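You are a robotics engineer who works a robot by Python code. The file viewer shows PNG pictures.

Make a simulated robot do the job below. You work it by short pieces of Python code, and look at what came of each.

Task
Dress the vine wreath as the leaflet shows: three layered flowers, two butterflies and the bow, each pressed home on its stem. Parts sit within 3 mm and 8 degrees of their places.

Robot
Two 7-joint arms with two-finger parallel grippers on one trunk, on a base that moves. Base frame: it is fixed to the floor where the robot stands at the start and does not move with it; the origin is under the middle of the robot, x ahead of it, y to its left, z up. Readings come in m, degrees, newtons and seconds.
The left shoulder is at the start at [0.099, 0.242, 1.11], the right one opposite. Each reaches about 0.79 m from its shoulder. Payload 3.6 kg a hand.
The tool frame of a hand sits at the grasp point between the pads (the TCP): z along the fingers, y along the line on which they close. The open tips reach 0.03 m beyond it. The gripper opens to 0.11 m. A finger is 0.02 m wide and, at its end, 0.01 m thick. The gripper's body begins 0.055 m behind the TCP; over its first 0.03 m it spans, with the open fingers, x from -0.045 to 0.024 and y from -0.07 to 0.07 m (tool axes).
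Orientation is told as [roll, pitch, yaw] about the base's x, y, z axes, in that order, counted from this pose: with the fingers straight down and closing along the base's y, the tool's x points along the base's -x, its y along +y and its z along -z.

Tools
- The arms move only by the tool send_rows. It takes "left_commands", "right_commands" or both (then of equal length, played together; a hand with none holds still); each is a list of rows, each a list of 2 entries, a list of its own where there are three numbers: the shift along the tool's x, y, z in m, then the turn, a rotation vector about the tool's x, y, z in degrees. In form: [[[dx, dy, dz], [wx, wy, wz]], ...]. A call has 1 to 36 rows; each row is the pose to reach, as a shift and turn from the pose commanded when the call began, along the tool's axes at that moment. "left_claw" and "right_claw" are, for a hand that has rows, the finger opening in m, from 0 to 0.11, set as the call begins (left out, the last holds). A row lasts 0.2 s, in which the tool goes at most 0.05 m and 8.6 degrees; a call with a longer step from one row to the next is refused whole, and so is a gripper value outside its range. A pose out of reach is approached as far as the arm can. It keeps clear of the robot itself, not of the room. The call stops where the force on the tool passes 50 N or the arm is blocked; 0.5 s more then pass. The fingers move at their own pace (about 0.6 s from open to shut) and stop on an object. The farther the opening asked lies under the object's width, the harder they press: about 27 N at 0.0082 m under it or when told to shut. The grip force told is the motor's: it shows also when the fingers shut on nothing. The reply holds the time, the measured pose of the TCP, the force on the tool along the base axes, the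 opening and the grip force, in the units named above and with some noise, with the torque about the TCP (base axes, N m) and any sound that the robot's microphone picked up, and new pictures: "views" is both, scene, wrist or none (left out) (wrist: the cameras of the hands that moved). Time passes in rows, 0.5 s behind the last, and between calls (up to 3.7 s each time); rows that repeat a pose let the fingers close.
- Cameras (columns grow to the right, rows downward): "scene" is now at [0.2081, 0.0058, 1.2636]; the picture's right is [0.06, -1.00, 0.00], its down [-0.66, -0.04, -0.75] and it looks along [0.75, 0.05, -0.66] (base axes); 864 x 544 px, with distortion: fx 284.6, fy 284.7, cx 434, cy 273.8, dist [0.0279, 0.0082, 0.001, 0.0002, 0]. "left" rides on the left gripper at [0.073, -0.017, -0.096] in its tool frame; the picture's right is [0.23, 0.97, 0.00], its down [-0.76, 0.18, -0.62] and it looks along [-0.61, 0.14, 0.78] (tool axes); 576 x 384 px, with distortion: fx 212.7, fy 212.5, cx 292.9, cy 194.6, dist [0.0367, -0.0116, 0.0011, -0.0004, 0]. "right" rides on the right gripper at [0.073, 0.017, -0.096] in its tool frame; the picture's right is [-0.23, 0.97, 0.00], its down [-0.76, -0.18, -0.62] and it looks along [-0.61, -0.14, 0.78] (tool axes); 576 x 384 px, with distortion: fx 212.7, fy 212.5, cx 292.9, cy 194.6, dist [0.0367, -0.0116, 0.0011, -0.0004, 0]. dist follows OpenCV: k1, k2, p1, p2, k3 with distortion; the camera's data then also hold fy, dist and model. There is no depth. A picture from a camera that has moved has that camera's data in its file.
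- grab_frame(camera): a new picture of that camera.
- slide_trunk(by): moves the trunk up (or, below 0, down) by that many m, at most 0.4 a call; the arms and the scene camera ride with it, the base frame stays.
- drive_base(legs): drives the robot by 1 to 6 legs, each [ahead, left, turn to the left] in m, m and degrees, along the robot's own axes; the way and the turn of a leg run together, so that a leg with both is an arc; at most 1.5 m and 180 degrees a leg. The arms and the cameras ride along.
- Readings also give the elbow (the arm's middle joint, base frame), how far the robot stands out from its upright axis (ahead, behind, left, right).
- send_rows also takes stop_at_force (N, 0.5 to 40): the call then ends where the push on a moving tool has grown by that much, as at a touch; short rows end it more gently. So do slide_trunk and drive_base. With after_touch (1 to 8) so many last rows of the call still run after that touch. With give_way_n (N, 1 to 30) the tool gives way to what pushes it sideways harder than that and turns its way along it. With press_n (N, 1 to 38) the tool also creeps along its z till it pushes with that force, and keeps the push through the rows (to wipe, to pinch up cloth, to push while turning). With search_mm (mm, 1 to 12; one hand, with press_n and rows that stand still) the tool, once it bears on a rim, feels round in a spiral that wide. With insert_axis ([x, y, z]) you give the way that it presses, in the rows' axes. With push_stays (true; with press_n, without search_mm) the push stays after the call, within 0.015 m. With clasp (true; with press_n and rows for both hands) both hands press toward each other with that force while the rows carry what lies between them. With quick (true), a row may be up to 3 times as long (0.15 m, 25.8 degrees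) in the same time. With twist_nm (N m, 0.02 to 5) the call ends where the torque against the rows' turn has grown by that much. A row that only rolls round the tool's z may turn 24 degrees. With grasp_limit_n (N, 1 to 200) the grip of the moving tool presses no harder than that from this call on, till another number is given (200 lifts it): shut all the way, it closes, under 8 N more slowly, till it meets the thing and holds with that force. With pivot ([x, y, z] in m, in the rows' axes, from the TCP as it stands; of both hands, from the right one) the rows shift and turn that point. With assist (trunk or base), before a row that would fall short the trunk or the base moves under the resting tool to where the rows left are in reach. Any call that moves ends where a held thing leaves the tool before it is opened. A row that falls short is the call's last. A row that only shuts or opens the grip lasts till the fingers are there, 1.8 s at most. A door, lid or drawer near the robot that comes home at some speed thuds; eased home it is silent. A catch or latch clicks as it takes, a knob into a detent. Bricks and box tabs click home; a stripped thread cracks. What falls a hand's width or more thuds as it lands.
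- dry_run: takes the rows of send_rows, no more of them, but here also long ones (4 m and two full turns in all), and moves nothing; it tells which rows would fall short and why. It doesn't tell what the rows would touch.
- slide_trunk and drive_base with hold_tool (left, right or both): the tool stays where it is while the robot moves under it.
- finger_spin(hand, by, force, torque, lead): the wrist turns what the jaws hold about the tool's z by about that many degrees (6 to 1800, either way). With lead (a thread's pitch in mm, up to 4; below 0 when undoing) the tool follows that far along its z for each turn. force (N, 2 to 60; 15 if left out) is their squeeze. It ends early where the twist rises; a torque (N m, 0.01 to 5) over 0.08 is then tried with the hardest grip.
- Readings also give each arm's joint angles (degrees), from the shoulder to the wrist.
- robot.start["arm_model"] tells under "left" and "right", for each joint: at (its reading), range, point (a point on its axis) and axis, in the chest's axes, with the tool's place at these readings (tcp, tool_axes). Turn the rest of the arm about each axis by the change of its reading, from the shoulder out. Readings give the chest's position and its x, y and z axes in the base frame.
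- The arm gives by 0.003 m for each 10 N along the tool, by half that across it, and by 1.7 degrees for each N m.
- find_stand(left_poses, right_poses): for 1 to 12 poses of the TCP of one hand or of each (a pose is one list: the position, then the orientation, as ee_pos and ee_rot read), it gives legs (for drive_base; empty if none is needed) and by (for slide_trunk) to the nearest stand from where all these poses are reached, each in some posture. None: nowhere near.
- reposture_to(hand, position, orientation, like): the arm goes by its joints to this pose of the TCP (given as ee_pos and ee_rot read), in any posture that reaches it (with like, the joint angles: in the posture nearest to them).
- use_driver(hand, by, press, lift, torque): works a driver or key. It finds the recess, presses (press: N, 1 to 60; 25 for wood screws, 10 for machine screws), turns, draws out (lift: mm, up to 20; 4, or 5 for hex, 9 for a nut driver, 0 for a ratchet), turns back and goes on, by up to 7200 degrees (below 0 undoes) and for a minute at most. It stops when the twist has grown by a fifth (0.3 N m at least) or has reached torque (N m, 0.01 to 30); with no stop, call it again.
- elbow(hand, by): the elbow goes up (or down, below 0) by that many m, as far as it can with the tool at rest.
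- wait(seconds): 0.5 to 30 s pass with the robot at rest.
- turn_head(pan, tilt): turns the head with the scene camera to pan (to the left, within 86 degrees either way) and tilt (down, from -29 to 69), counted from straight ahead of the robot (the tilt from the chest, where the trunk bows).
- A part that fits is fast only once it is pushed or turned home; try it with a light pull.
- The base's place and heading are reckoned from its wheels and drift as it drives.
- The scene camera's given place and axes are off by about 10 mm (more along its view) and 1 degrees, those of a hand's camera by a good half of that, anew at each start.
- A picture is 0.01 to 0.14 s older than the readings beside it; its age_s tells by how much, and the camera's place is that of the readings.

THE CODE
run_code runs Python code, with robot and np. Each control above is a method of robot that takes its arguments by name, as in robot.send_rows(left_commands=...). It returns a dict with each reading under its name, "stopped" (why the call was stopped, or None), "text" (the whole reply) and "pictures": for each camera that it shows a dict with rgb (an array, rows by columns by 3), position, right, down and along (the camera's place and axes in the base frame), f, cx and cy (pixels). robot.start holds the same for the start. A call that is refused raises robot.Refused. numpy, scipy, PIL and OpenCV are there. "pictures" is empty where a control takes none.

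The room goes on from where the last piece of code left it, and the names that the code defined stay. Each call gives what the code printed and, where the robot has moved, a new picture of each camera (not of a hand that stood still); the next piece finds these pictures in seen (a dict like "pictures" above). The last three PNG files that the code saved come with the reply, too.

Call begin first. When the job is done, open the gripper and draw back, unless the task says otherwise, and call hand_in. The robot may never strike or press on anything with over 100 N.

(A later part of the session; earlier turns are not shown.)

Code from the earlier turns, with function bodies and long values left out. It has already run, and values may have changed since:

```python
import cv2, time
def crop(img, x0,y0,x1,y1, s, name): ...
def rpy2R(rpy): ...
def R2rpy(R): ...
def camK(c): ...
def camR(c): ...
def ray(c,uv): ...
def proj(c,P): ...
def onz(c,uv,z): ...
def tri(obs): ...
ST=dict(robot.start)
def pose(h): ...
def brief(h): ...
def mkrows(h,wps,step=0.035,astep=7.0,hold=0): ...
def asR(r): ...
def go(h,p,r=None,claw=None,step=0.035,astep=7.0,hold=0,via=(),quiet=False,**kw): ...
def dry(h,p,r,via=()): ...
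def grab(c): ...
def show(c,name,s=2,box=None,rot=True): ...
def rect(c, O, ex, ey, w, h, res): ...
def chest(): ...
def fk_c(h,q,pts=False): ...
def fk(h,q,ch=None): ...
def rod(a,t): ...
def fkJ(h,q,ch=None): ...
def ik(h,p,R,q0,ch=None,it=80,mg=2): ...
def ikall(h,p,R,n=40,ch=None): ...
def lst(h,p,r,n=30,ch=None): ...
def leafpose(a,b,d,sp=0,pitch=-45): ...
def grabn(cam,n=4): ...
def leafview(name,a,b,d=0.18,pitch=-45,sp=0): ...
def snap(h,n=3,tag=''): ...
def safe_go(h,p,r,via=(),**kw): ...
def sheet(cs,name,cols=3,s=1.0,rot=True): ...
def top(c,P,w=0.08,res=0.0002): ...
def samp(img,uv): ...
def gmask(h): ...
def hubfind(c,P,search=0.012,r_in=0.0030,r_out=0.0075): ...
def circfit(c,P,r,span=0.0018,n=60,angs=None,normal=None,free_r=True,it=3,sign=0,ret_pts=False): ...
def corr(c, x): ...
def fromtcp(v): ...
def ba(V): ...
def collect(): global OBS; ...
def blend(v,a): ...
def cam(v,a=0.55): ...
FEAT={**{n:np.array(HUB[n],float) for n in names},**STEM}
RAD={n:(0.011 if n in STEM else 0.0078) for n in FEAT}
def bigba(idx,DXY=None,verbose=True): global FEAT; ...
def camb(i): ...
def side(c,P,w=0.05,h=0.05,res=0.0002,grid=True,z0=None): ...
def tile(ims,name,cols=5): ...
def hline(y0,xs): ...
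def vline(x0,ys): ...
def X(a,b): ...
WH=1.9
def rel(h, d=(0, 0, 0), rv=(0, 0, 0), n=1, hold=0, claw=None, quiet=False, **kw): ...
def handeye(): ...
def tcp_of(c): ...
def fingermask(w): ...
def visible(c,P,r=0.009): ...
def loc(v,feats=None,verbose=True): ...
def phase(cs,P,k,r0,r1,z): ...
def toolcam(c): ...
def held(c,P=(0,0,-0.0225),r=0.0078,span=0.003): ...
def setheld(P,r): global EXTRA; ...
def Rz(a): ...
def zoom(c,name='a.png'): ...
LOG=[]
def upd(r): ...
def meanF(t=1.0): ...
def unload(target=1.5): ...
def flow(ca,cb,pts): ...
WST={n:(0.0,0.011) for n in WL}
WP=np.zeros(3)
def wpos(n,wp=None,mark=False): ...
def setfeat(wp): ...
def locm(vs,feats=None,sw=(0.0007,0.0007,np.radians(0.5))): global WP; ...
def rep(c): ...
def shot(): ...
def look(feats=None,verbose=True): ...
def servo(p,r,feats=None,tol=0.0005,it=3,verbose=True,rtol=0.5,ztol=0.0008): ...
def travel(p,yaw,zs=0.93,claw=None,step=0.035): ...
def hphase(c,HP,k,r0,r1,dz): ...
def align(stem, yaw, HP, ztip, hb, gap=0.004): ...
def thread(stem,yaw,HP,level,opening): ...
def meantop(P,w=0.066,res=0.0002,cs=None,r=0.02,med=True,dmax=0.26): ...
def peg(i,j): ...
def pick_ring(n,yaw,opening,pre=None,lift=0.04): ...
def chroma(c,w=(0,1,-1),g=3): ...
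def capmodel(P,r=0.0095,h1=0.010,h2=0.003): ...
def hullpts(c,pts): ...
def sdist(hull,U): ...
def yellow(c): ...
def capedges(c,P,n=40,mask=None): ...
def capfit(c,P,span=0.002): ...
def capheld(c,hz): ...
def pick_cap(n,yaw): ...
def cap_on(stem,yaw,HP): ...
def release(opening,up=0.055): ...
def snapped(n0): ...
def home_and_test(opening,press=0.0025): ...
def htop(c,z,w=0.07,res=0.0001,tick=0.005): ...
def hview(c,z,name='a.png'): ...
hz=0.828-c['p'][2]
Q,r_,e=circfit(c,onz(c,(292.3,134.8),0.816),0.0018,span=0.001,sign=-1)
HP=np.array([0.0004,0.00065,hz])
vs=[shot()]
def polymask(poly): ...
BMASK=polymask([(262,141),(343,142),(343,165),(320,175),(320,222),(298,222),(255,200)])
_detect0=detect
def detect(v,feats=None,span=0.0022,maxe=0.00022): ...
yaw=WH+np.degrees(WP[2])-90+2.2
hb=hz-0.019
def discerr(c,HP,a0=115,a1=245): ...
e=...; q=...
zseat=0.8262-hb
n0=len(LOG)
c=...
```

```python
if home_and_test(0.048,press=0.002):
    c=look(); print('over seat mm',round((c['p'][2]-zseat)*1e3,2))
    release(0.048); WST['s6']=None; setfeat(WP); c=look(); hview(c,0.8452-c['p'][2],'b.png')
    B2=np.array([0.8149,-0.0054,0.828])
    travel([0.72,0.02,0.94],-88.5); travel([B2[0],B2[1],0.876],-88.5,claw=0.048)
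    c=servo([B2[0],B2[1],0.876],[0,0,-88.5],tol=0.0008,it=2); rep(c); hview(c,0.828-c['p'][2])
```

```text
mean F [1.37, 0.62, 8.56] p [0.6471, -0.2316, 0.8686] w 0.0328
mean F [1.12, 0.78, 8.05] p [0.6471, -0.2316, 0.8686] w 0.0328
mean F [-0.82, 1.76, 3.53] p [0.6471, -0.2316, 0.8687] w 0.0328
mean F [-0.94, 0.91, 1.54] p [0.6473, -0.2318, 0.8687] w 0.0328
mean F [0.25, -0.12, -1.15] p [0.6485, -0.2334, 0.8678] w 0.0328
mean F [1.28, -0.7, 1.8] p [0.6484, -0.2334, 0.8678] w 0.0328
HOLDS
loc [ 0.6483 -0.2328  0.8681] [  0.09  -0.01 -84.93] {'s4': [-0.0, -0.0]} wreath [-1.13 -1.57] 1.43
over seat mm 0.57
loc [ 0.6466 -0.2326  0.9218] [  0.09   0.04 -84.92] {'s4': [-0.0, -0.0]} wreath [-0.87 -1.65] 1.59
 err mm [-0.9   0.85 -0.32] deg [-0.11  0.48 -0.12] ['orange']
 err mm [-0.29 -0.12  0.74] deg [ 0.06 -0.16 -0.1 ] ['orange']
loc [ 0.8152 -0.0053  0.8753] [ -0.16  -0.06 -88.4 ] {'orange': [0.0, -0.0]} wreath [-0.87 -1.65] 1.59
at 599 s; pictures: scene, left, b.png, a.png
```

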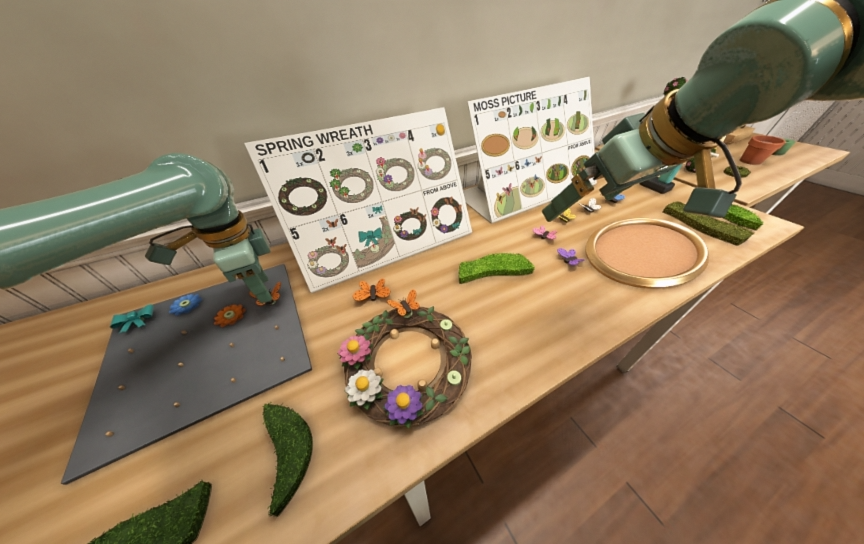

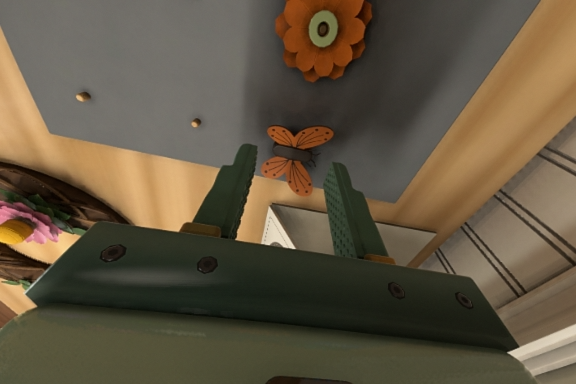

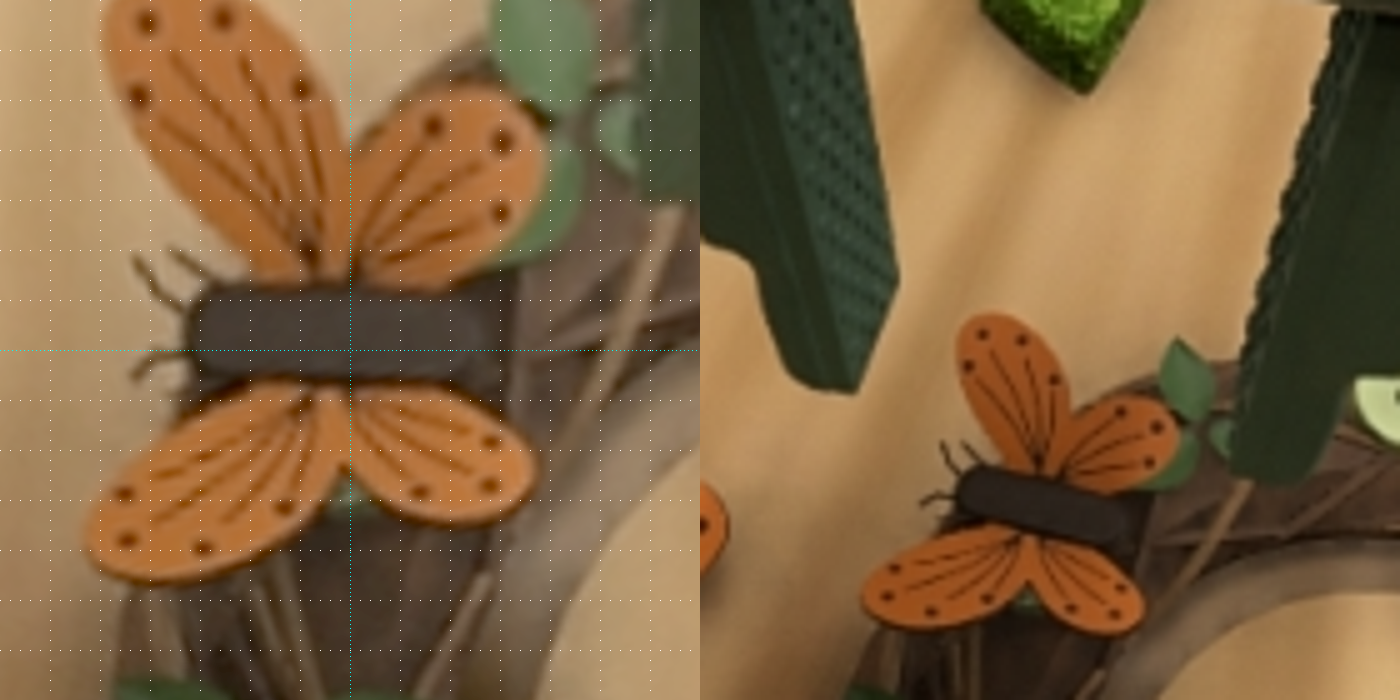

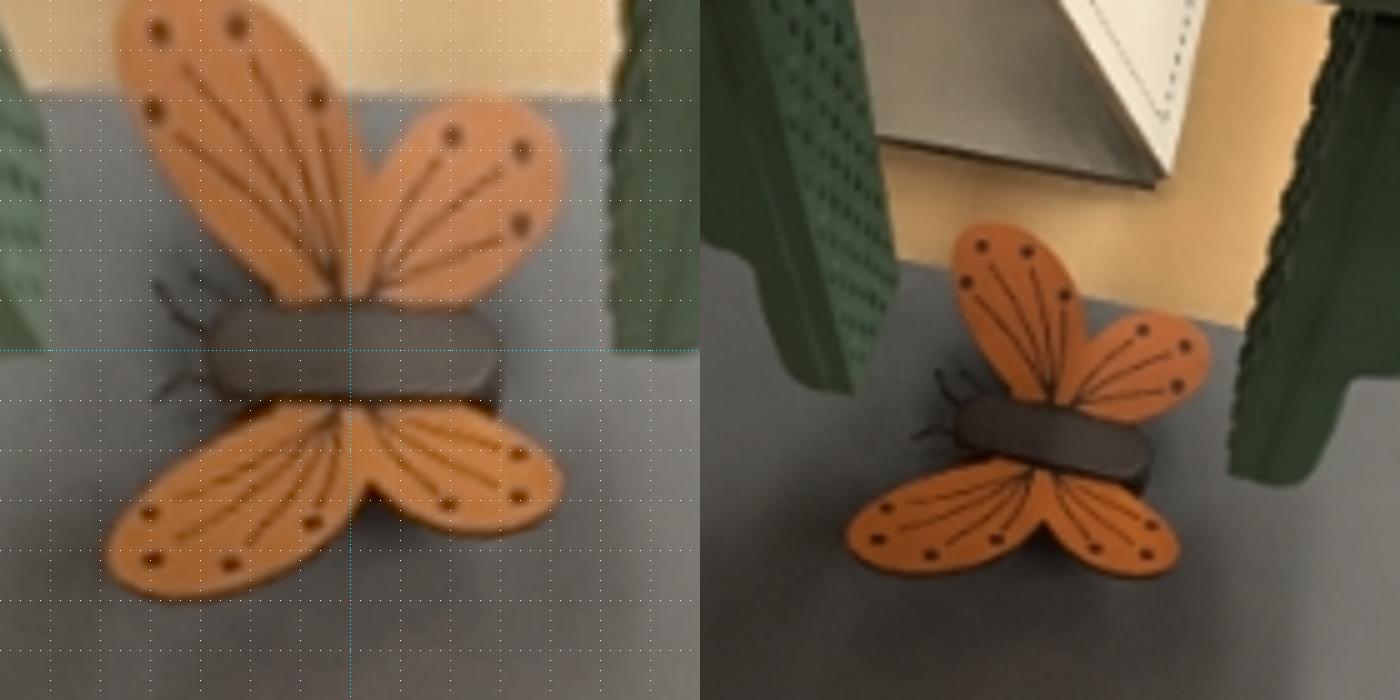

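```python
r=rel('left',[-0.0011,0.0001,0.850-c['p'][2]],n=14,hold=2,stop_at_force=2.5)
c=look(); hview(c,0.828-c['p'][2])
```

```text
left p [ 0.8141 -0.0048  0.8497] r [-0.2, 0.0, -88.4] F [-0.6, 0.0, 0.3] M [0.02, 0.02, -0.02] w 0.0476 g 0.0 stop None
loc [ 0.8137 -0.0048  0.8502] [ -0.19  -0.   -88.37] {'orange': [-0.0, 0.0]} wreath [-0.87 -1.65] 1.59
at 602 s; pictures: scene, left, a.png
```

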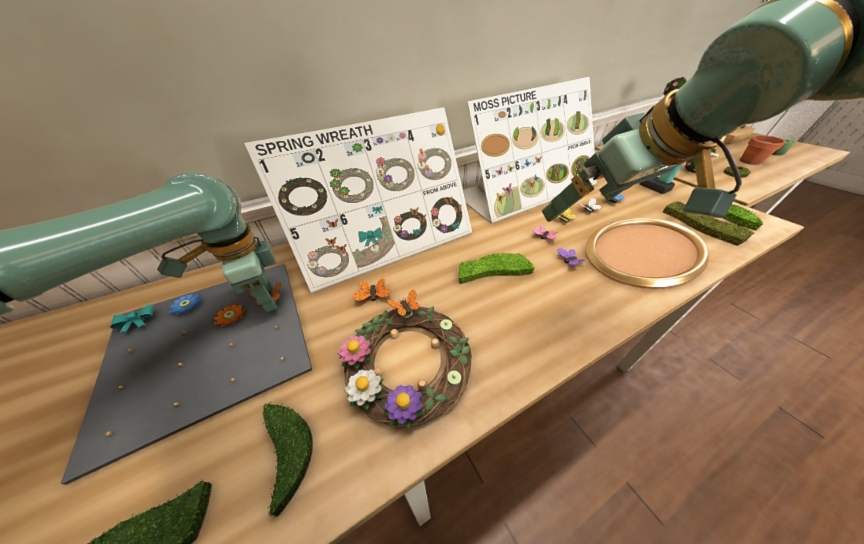

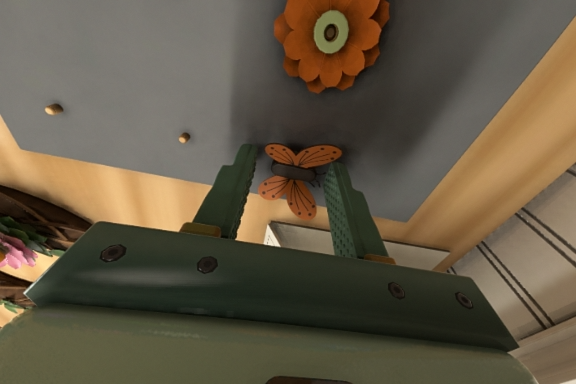

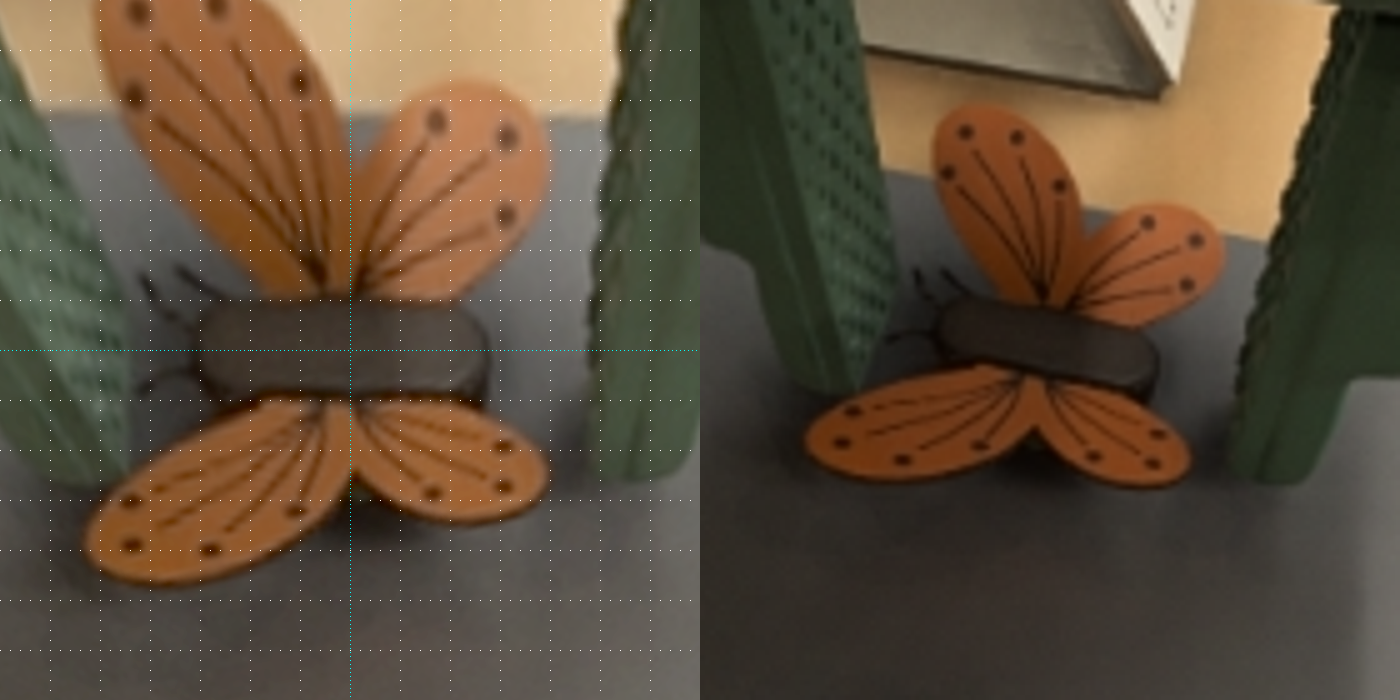

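```python
rel('left',[0,0,0],n=1,hold=6,claw=0.0,grasp_limit_n=5)
rel('left',[0,0,0],n=1,hold=3,claw=0.0,grasp_limit_n=14); c=look(); hz=0.828-c['p'][2]
r=rel('left',[0,0,0.012],n=8,hold=1,stop_at_force=5)
if not r['stopped']:
    rel('left',[0,0,0.035],n=3,hold=1)
c=look(); hview(c,hz); print(hz)
```

```text
left p [ 0.8143 -0.0047  0.8494] r [0.0, -0.2, -88.5] F [0.1, 0.3, 0.3] M [-0.01, 0.0, 0.02] w 0.033 g 5.4 stop None
left p [ 0.8139 -0.0044  0.8498] r [-0.1, -0.2, -88.5] F [-0.5, 0.9, -0.3] M [-0.02, -0.01, 0.05] w 0.0328 g 12.9 stop None
loc [ 0.8136 -0.0044  0.8498] [ -0.09  -0.17 -88.4 ] {'orange': [-0.0, 0.0]} wreath [-0.87 -1.65] 1.59
left p [ 0.8142 -0.0042  0.8619] r [0.0, -0.2, -88.5] F [-0.7, -0.5, 0.4] M [-0.01, 0.0, -0.01] w 0.0327 g 13.2 stop None
left p [ 0.8142 -0.0043  0.8979] r [-0.2, -0.1, -88.4] F [0.3, -0.2, -0.6] M [0.01, -0.02, -0.01] w 0.0327 g 12.9 stop None
loc [ 0.8141 -0.0048  0.8978] [ -0.13  -0.17 -88.4 ] {'orange': [-0.0, 0.0]} wreath [-0.87 -1.65] 1.59
-0.02184472216665323
at 609 s; pictures: scene, left, a.png
```

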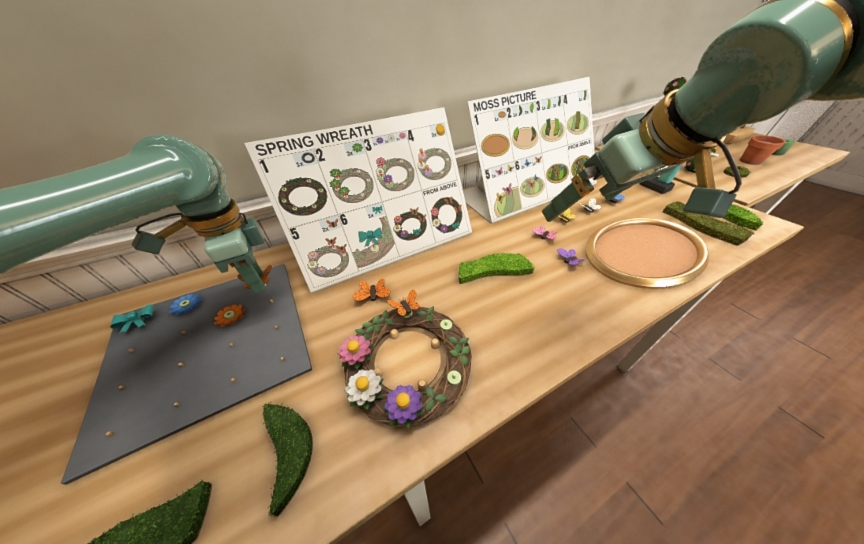

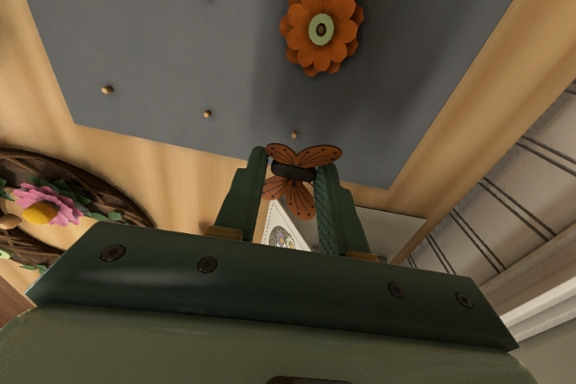

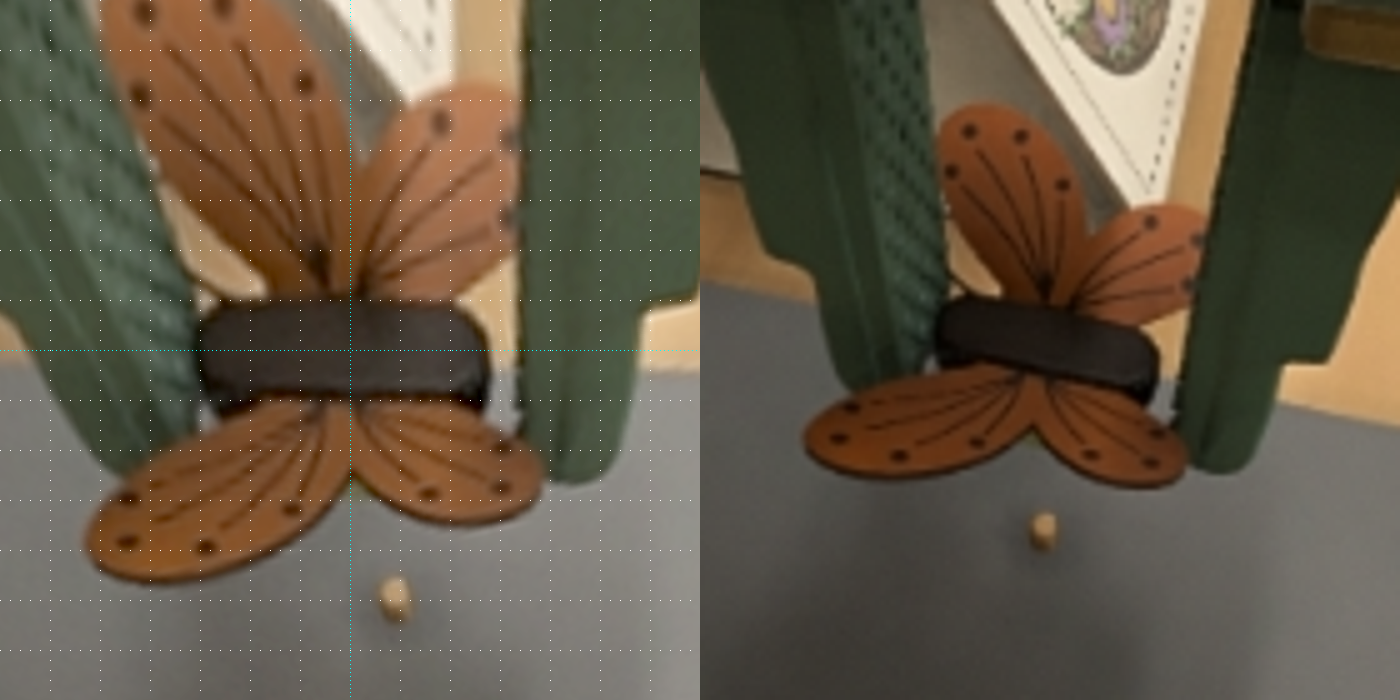

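```python
HP=np.array([0.0004,0.0007,hz]); EXTRA=BMASK
safe_go('left',[0.72,0.01,0.94],[0,0,-86],via=[([0.79,0.01,0.92],[0,0,-88])],quiet=True)
travel([0.57,-0.19,0.955],-85); vs=[shot()]
travel([0.55,-0.25,0.95],-70); vs.append(shot())
travel([0.56,-0.27,0.95],-110); vs.append(shot())
for c in locm(vs,sw=(0.002,0.002,0.02)): rep(c)
yaw=WH+np.degrees(WP[2])-90+1.4; print(yaw)
hb=hz-0.019
c,tgt=align('s5',yaw,HP,0.8362,hb,gap=0.004); rep(c); hview(c,hz)
e,q=discerr(c,HP); print('direct err mm',e*1e3,q*1e3)
```

```text
loc [ 0.5696 -0.1905  0.955 ] [  0.35  -0.12 -85.11] {'s4': [0.1, -0.0], 's3': [-0.8, 0.2]} wreath [-0.49 -2.09] 0.85
loc [ 0.5501 -0.2509  0.9496] [ -0.03  -0.14 -69.94] {'s4': [-0.0, -0.0]} wreath [-0.49 -2.09] 0.85
loc [ 0.5599 -0.2696  0.9497] [  -0.09   -0.19 -109.96] {'s4': [-0.0, -0.1], 's5': [0.0, 0.1]} wreath [-0.49 -2.09] 0.85
-85.84907670229796
 err mm [-0.41 -0.29 -1.85] deg [-0.21 -0.13  0.11] ['s4']
 err mm [ 0.99 -0.12 -0.45] deg [-0.4  -0.07  0.17] ['s4']
 err mm [-0.89  0.02  0.6 ] deg [ 0.49  0.02 -0.15] ['s4']
 err mm [ 0.16 -0.21  0.01] deg [-0.12 -0.29 -0.14] ['s4']
loc [ 0.5862 -0.2867  0.881 ] [ -0.28   0.14 -85.71] {'s4': [0.0, -0.0]} wreath [-0.37 -2.31] 1.05
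direct err mm [ 0.6133 -0.1534] 0.1643471528305464
at 622 s; pictures: scene, left, a.png
```

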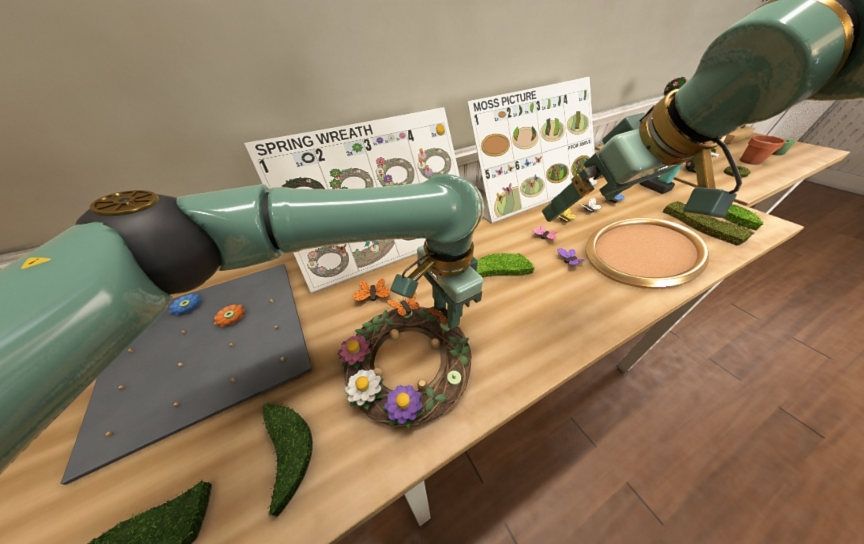

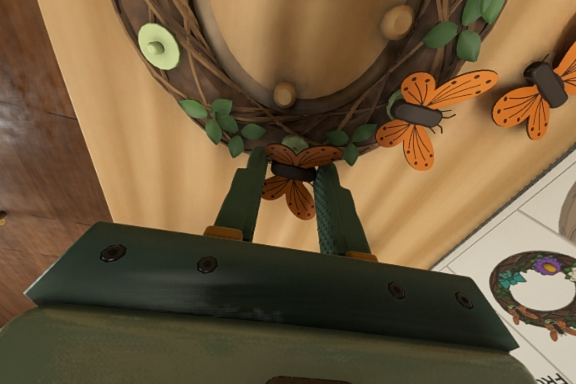

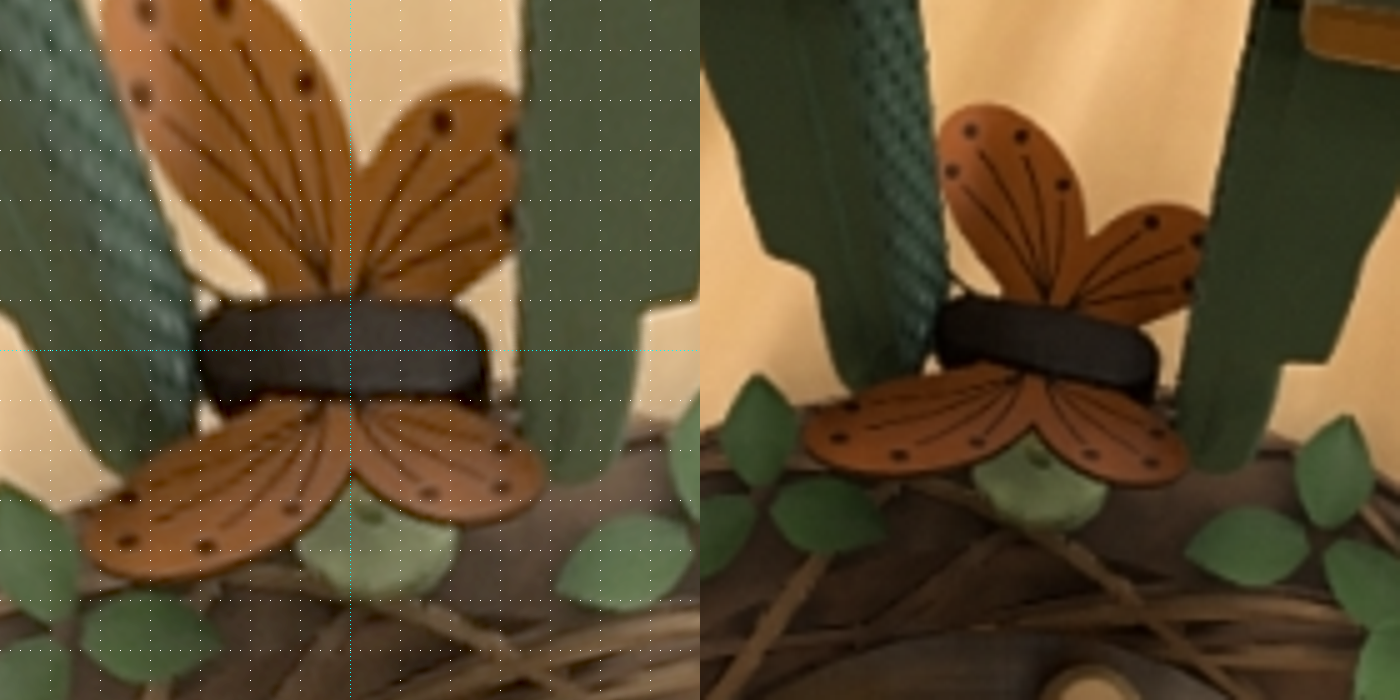

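```python
zseat=0.8262-hb; n0=len(LOG)
r=rel('left',[0.0004,0,0],n=1,hold=1,quiet=True)
r=rel('left',[0,0,zseat-0.002-c['p'][2]],n=18,hold=2,stop_at_force=4)
c=look(); print('over seat mm',round((c['p'][2]-zseat)*1e3,2),snapped(n0)); meanF(0.6); hview(c,hz)
if snapped(n0) and home_and_test(0.048,press=0.002):
    release(0.048); WST['s5']=None; setfeat(WP); c=look(); hview(c,0.8452-c['p'][2],'b.png')
```

```text
>> heard: snap
left p [ 0.5858 -0.2861  0.8667] r [0.1, 0.1, -85.7] F [-2.1, 2.1, 1.8] M [-0.01, -0.08, 0.03] w 0.0327 g 13.0 stop stopped in row 20 (left hand): the force on the tool changed by as much as was asked; the commanded pose now lies on the row's line, as far along as the tool got
  >> heard: snap
loc [ 0.5863 -0.2859  0.8673] [  0.05   0.09 -85.64] {'s4': [-0.0, 0.0]} wreath [-0.4  -2.15] 0.93
over seat mm 0.23 True
mean F [-1.14, 1.52, 1.82] p [0.5858, -0.2861, 0.8667] w 0.0327
mean F [-1.52, 1.71, 3.82] p [0.5858, -0.2861, 0.8667] w 0.0327
mean F [-1.52, 2.14, 3.75] p [0.5858, -0.2861, 0.8667] w 0.0327
mean F [-1.59, 1.81, 1.11] p [0.5859, -0.2861, 0.8667] w 0.0327
mean F [-1.46, 1.69, 1.58] p [0.5859, -0.2861, 0.8667] w 0.0327
mean F [-0.81, 2.11, -1.54] p [0.5866, -0.2864, 0.867] w 0.0327
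mean F [0.61, 1.1, 3.05] p [0.5862, -0.2864, 0.8669] w 0.0326
HOLDS
loc [ 0.5862 -0.2872  0.9199] [  0.2    0.19 -85.72] {'s4': [-0.0, -0.0]} wreath [-0.21 -2.36] 1.15
at 640 s; pictures: scene, left, a.png, b.png
```

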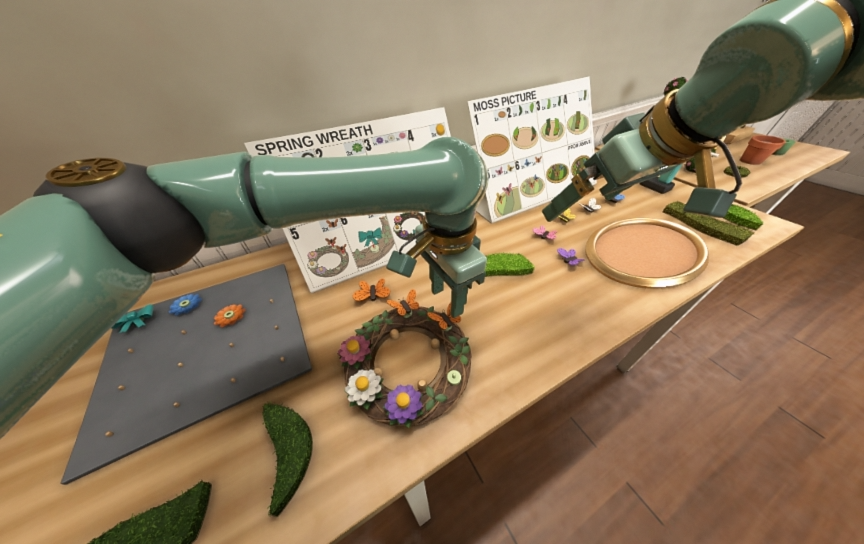

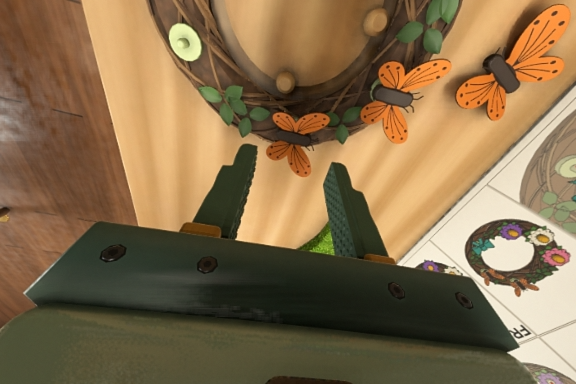

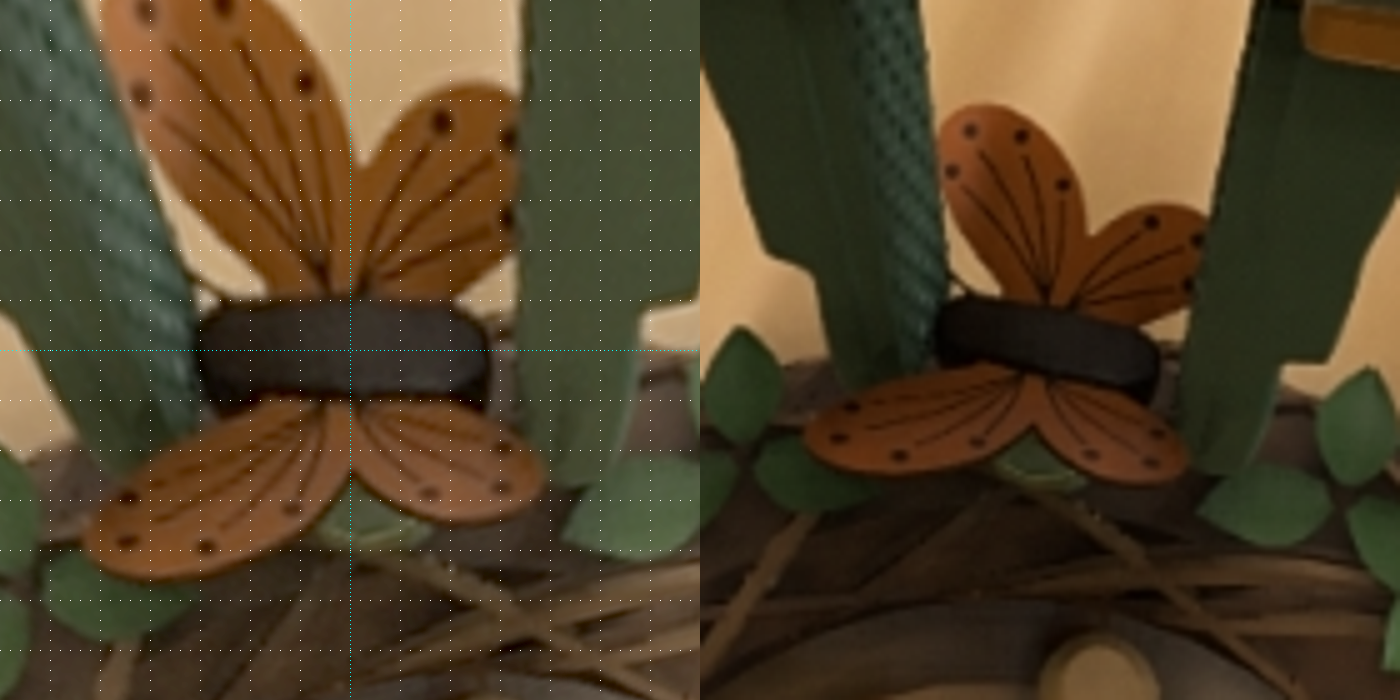

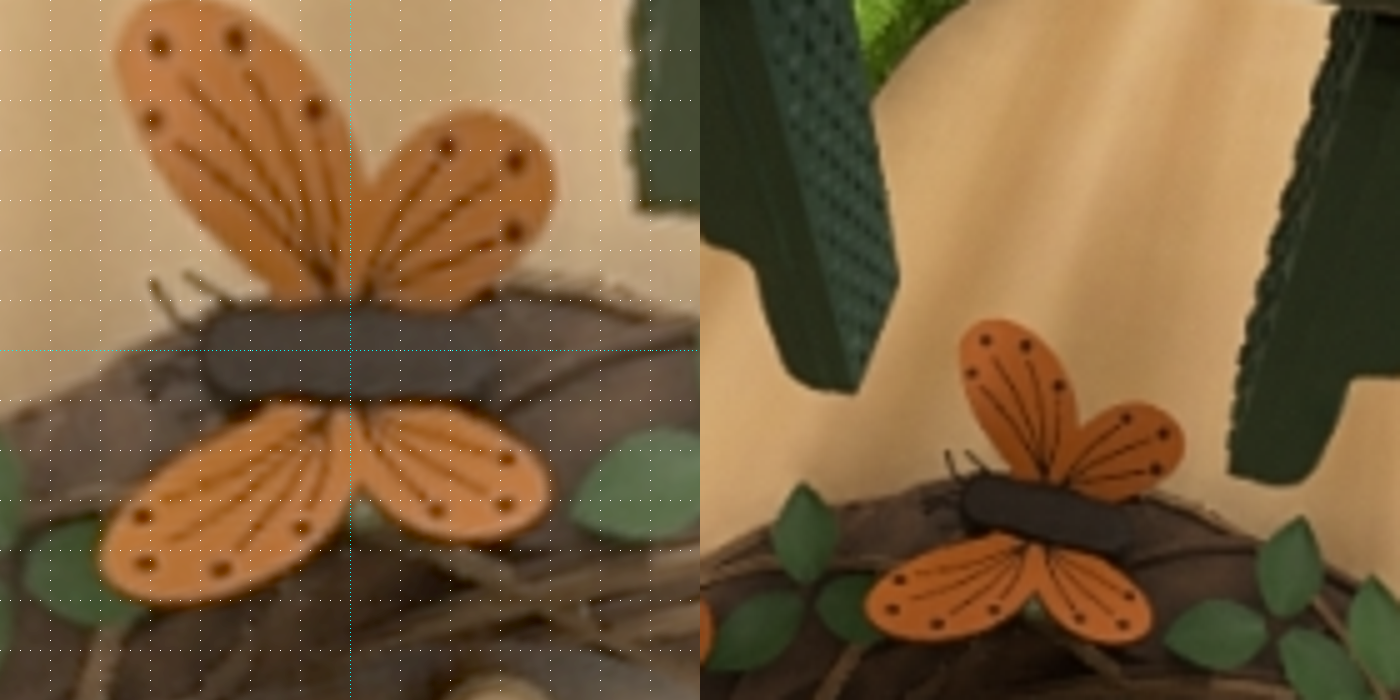

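```python
T4=wpos('s4'); print(T4)
print(dry('left',[T4[0],T4[1],0.868],[0,0,4],via=[([0.56,-0.2,0.95],[0,0,-30]),([T4[0],T4[1],0.94],[0,0,4])]))
q,e=ik('left',np.array([T4[0],T4[1],0.868]),rpy2R([0,0,4]),ST['left_joint angles']); print(np.round(q),e)
BWP=np.array([0.8848,0.2180,0.83])
travel([0.70,0.0,0.95],-40,claw=0.069); travel([BWP[0],BWP[1],0.876],1.45)
c=servo([BWP[0],BWP[1],0.876],[0,0,1.45],tol=0.0008,it=2); rep(c)
tile([htop(c,0.825-c['p'][2]),htop(c,0.832-c['p'][2])],'a.png',2)
```

```text
[ 0.4939 -0.2495  0.8262]
every row is in reach
[ 115.    4. -112.  104.  120.  -79.  150.] 1.2654949087377094e-05
 err mm [0.99 1.75 0.9 ] deg [-0.02 -0.01  0.05] ['blue']
 err mm [-0.15 -0.06  0.71] deg [-0.02 -0.04  0.02] ['blue']
loc [0.8849 0.2181 0.8753] [0.02 0.04 1.43] {'blue': [-0.0, 0.0]} wreath [-0.21 -2.36] 1.15
at 648 s; pictures: scene, left, a.png
```

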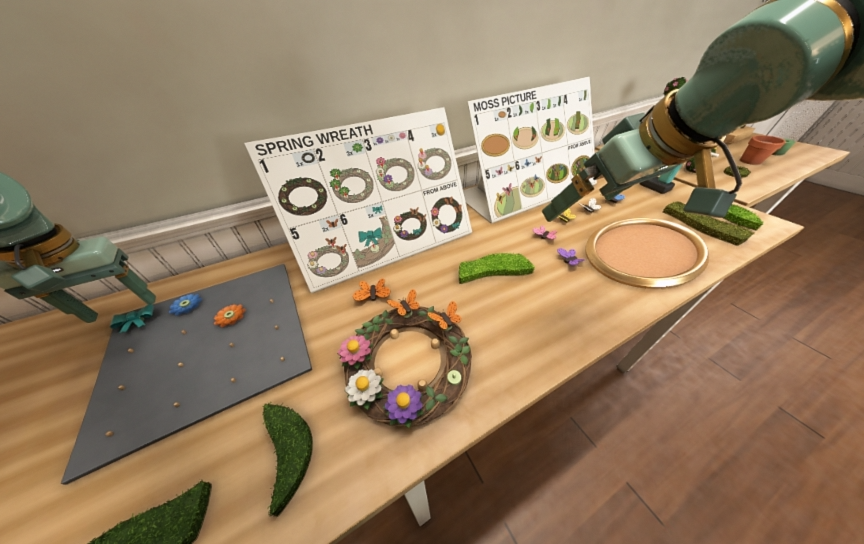

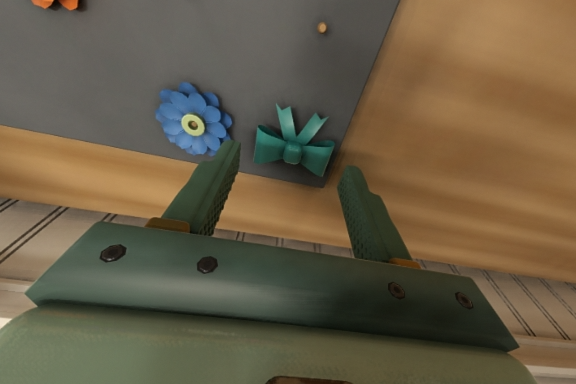

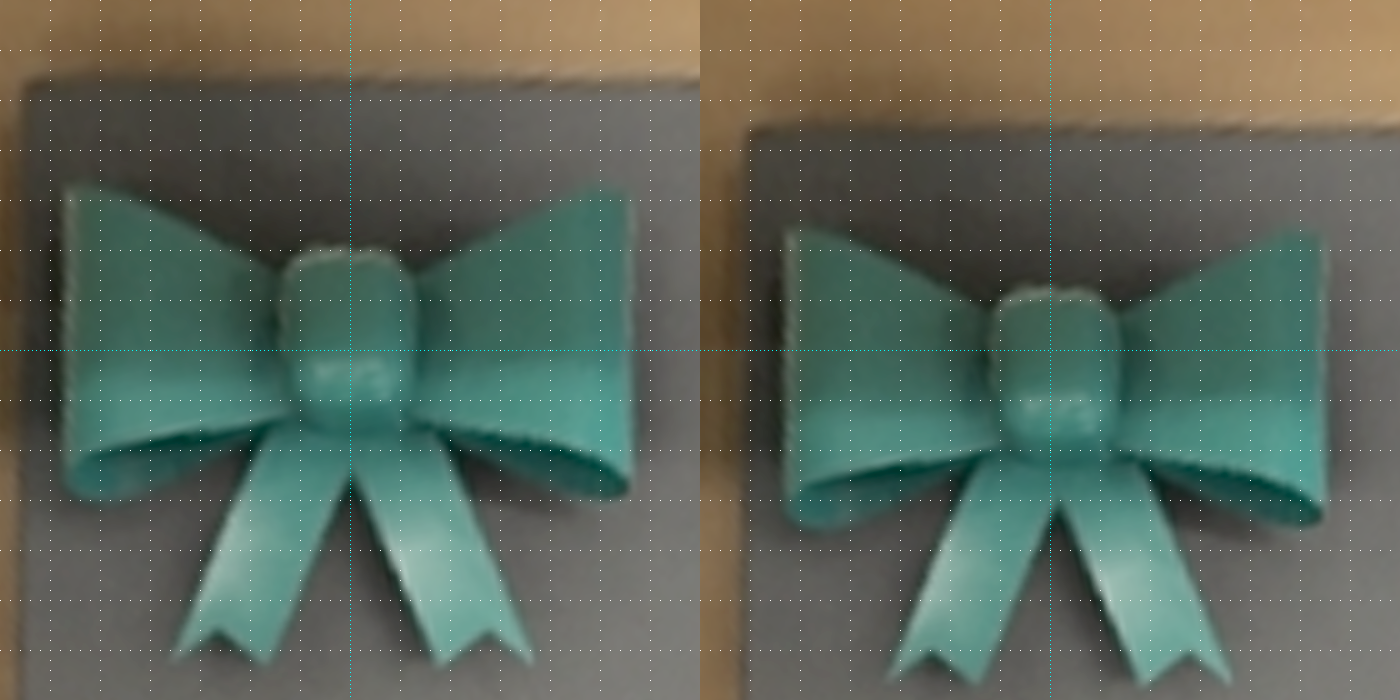

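```python
rel('left',[0,0,0],n=1,hold=2,claw=0.066,quiet=True)
r=rel('left',[0.0001,0,0.848-c['p'][2]],n=14,hold=2,stop_at_force=2.5)
c=look(); hview(c,0.826-c['p'][2],'b.png')
if not r['stopped']:
    rel('left',[0,0,0],n=1,hold=6,claw=0.0,grasp_limit_n=5); meanF(0.6)
    c=look(); hview(c,0.826-c['p'][2])
```

```text
left p [0.8841 0.2191 0.8481] r [0.0, 0.1, 1.4] F [-0.4, -0.1, -0.3] M [0.0, -0.03, -0.01] w 0.0653 g 0.2 stop None
loc [0.8846 0.2186 0.8489] [0.02 0.12 1.39] {'blue': [-0.0, 0.0]} wreath [-0.21 -2.36] 1.15
left p [0.8843 0.2195 0.8484] r [0.2, 0.2, 1.5] F [0.4, 0.2, 0.9] M [0.02, -0.03, 0.0] w 0.0555 g 4.8 stop None
mean F [0.08, 0.07, 0.26] p [0.8843, 0.2195, 0.8484] w 0.0555
loc [0.8852 0.2184 0.8482] [0.15 0.18 1.49] {'blue': [-0.0, -0.0]} wreath [-0.21 -2.36] 1.15
at 655 s; pictures: scene, left, b.png, a.png
```

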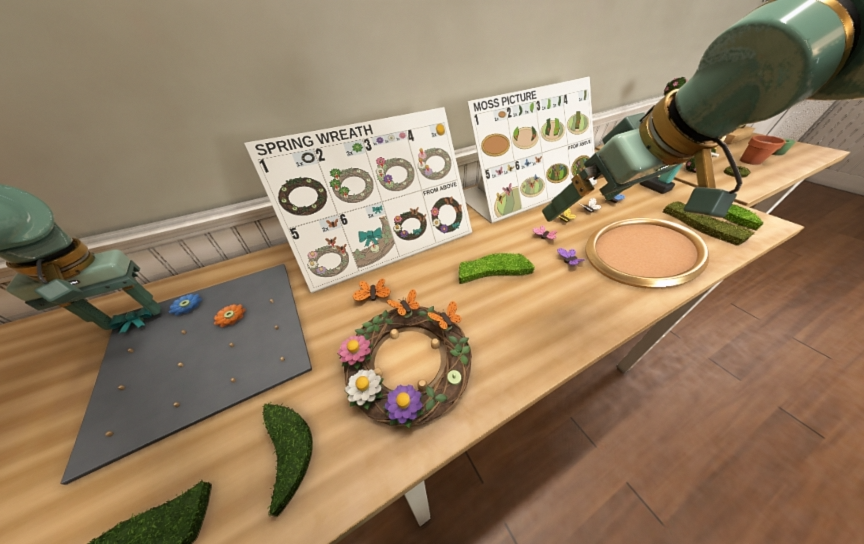

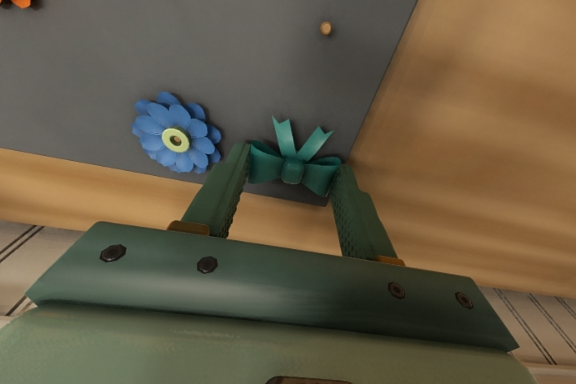

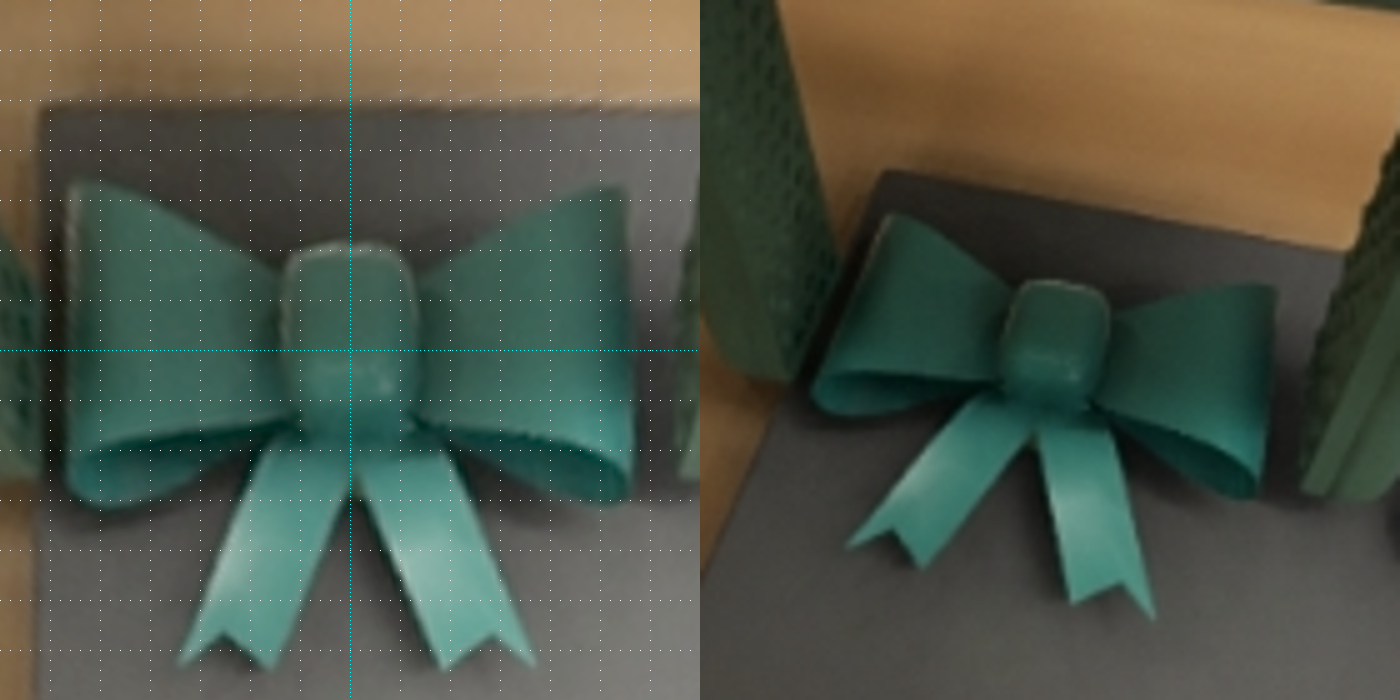

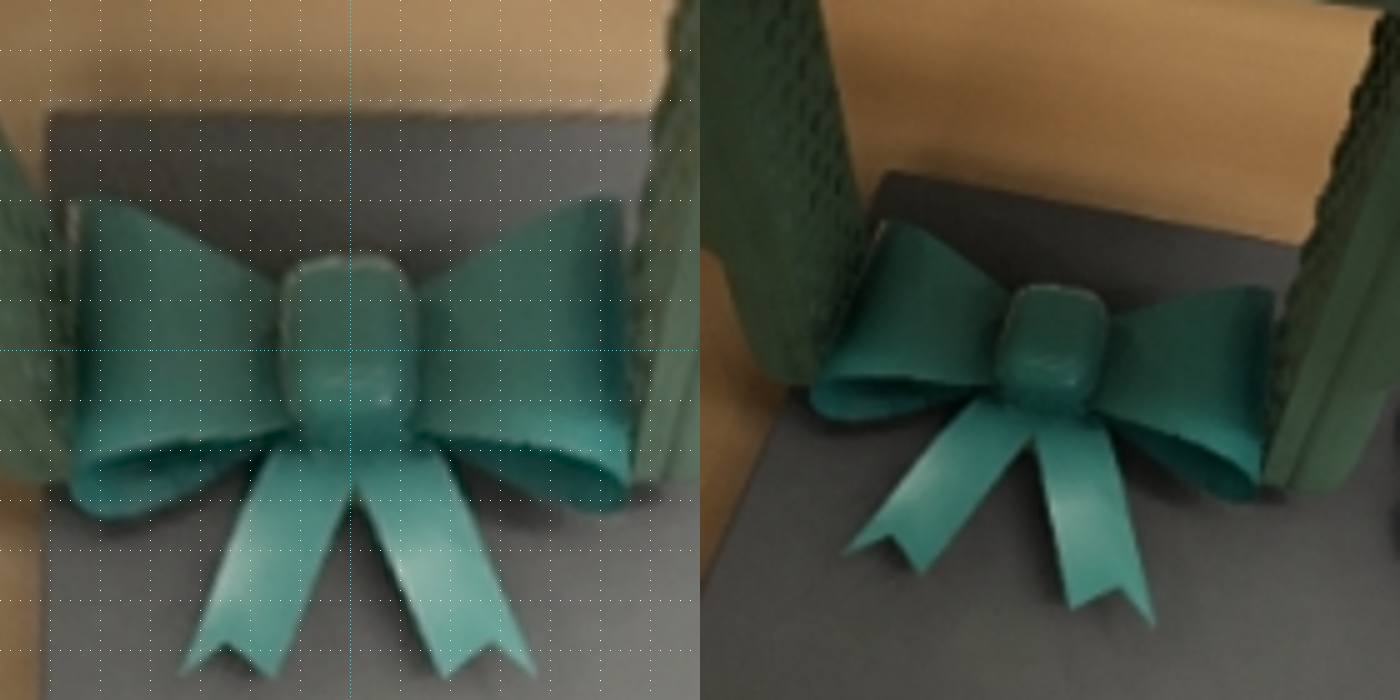

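```python
rel('left',[0,0,0],n=1,hold=3,claw=0.0,grasp_limit_n=16); c=look(); hz=0.826-c['p'][2]; pg=c['p'].copy(); hview(c,hz,'b.png')
r=rel('left',[0,0,0.012],n=8,hold=1,stop_at_force=5)
if not r['stopped']:
    rel('left',[0,0,0.03],n=3,hold=1)
    rel('left',[0.0,0.0,0.025],n=2,hold=2)
c=look(); hview(c,hz); print(hz,pg)
u=proj(c,[0.885,0.218,0.816]); print(u)
Q,r_,e=circfit(c,[0.885,0.218,0.816],0.0019,span=0.0015,sign=-1); print('peg',Q,r_,e)
```

```text
left p [0.8849 0.219  0.8491] r [0.2, 0.2, 1.5] F [-0.7, 0.6, 2.6] M [0.03, 0.03, 0.02] w 0.0549 g 14.9 stop None
loc [0.8855 0.2184 0.8483] [0.18 0.21 1.49] {'blue': [-0.0, -0.0]} wreath [-0.21 -2.36] 1.15
left p [0.8856 0.2188 0.8593] r [0.2, 0.2, 1.5] F [0.7, 0.0, -0.1] M [-0.02, 0.0, 0.0] w 0.0549 g 14.6 stop None
left p [0.885  0.2181 0.8906] r [0.2, 0.2, 1.5] F [-0.8, -0.2, 0.0] M [-0.02, 0.02, -0.01] w 0.0549 g 15.1 stop None
left p [0.8851 0.2187 0.9151] r [0.1, 0.2, 1.5] F [0.5, 0.2, 0.4] M [0.01, 0.0, -0.01] w 0.0549 g 14.5 stop None
loc [0.8853 0.2184 0.9153] [0.16 0.19 1.46] {'blue': [0.0, 0.0]} wreath [-0.21 -2.36] 1.15
-0.02234805914709781 [0.8855 0.2184 0.8483]
[292.2554 127.0112]
peg [0.8848 0.2179 0.816 ] 0.001766977514994025 8.031178926151122e-05
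at 660 s; pictures: scene, left, b.png, a.png
```

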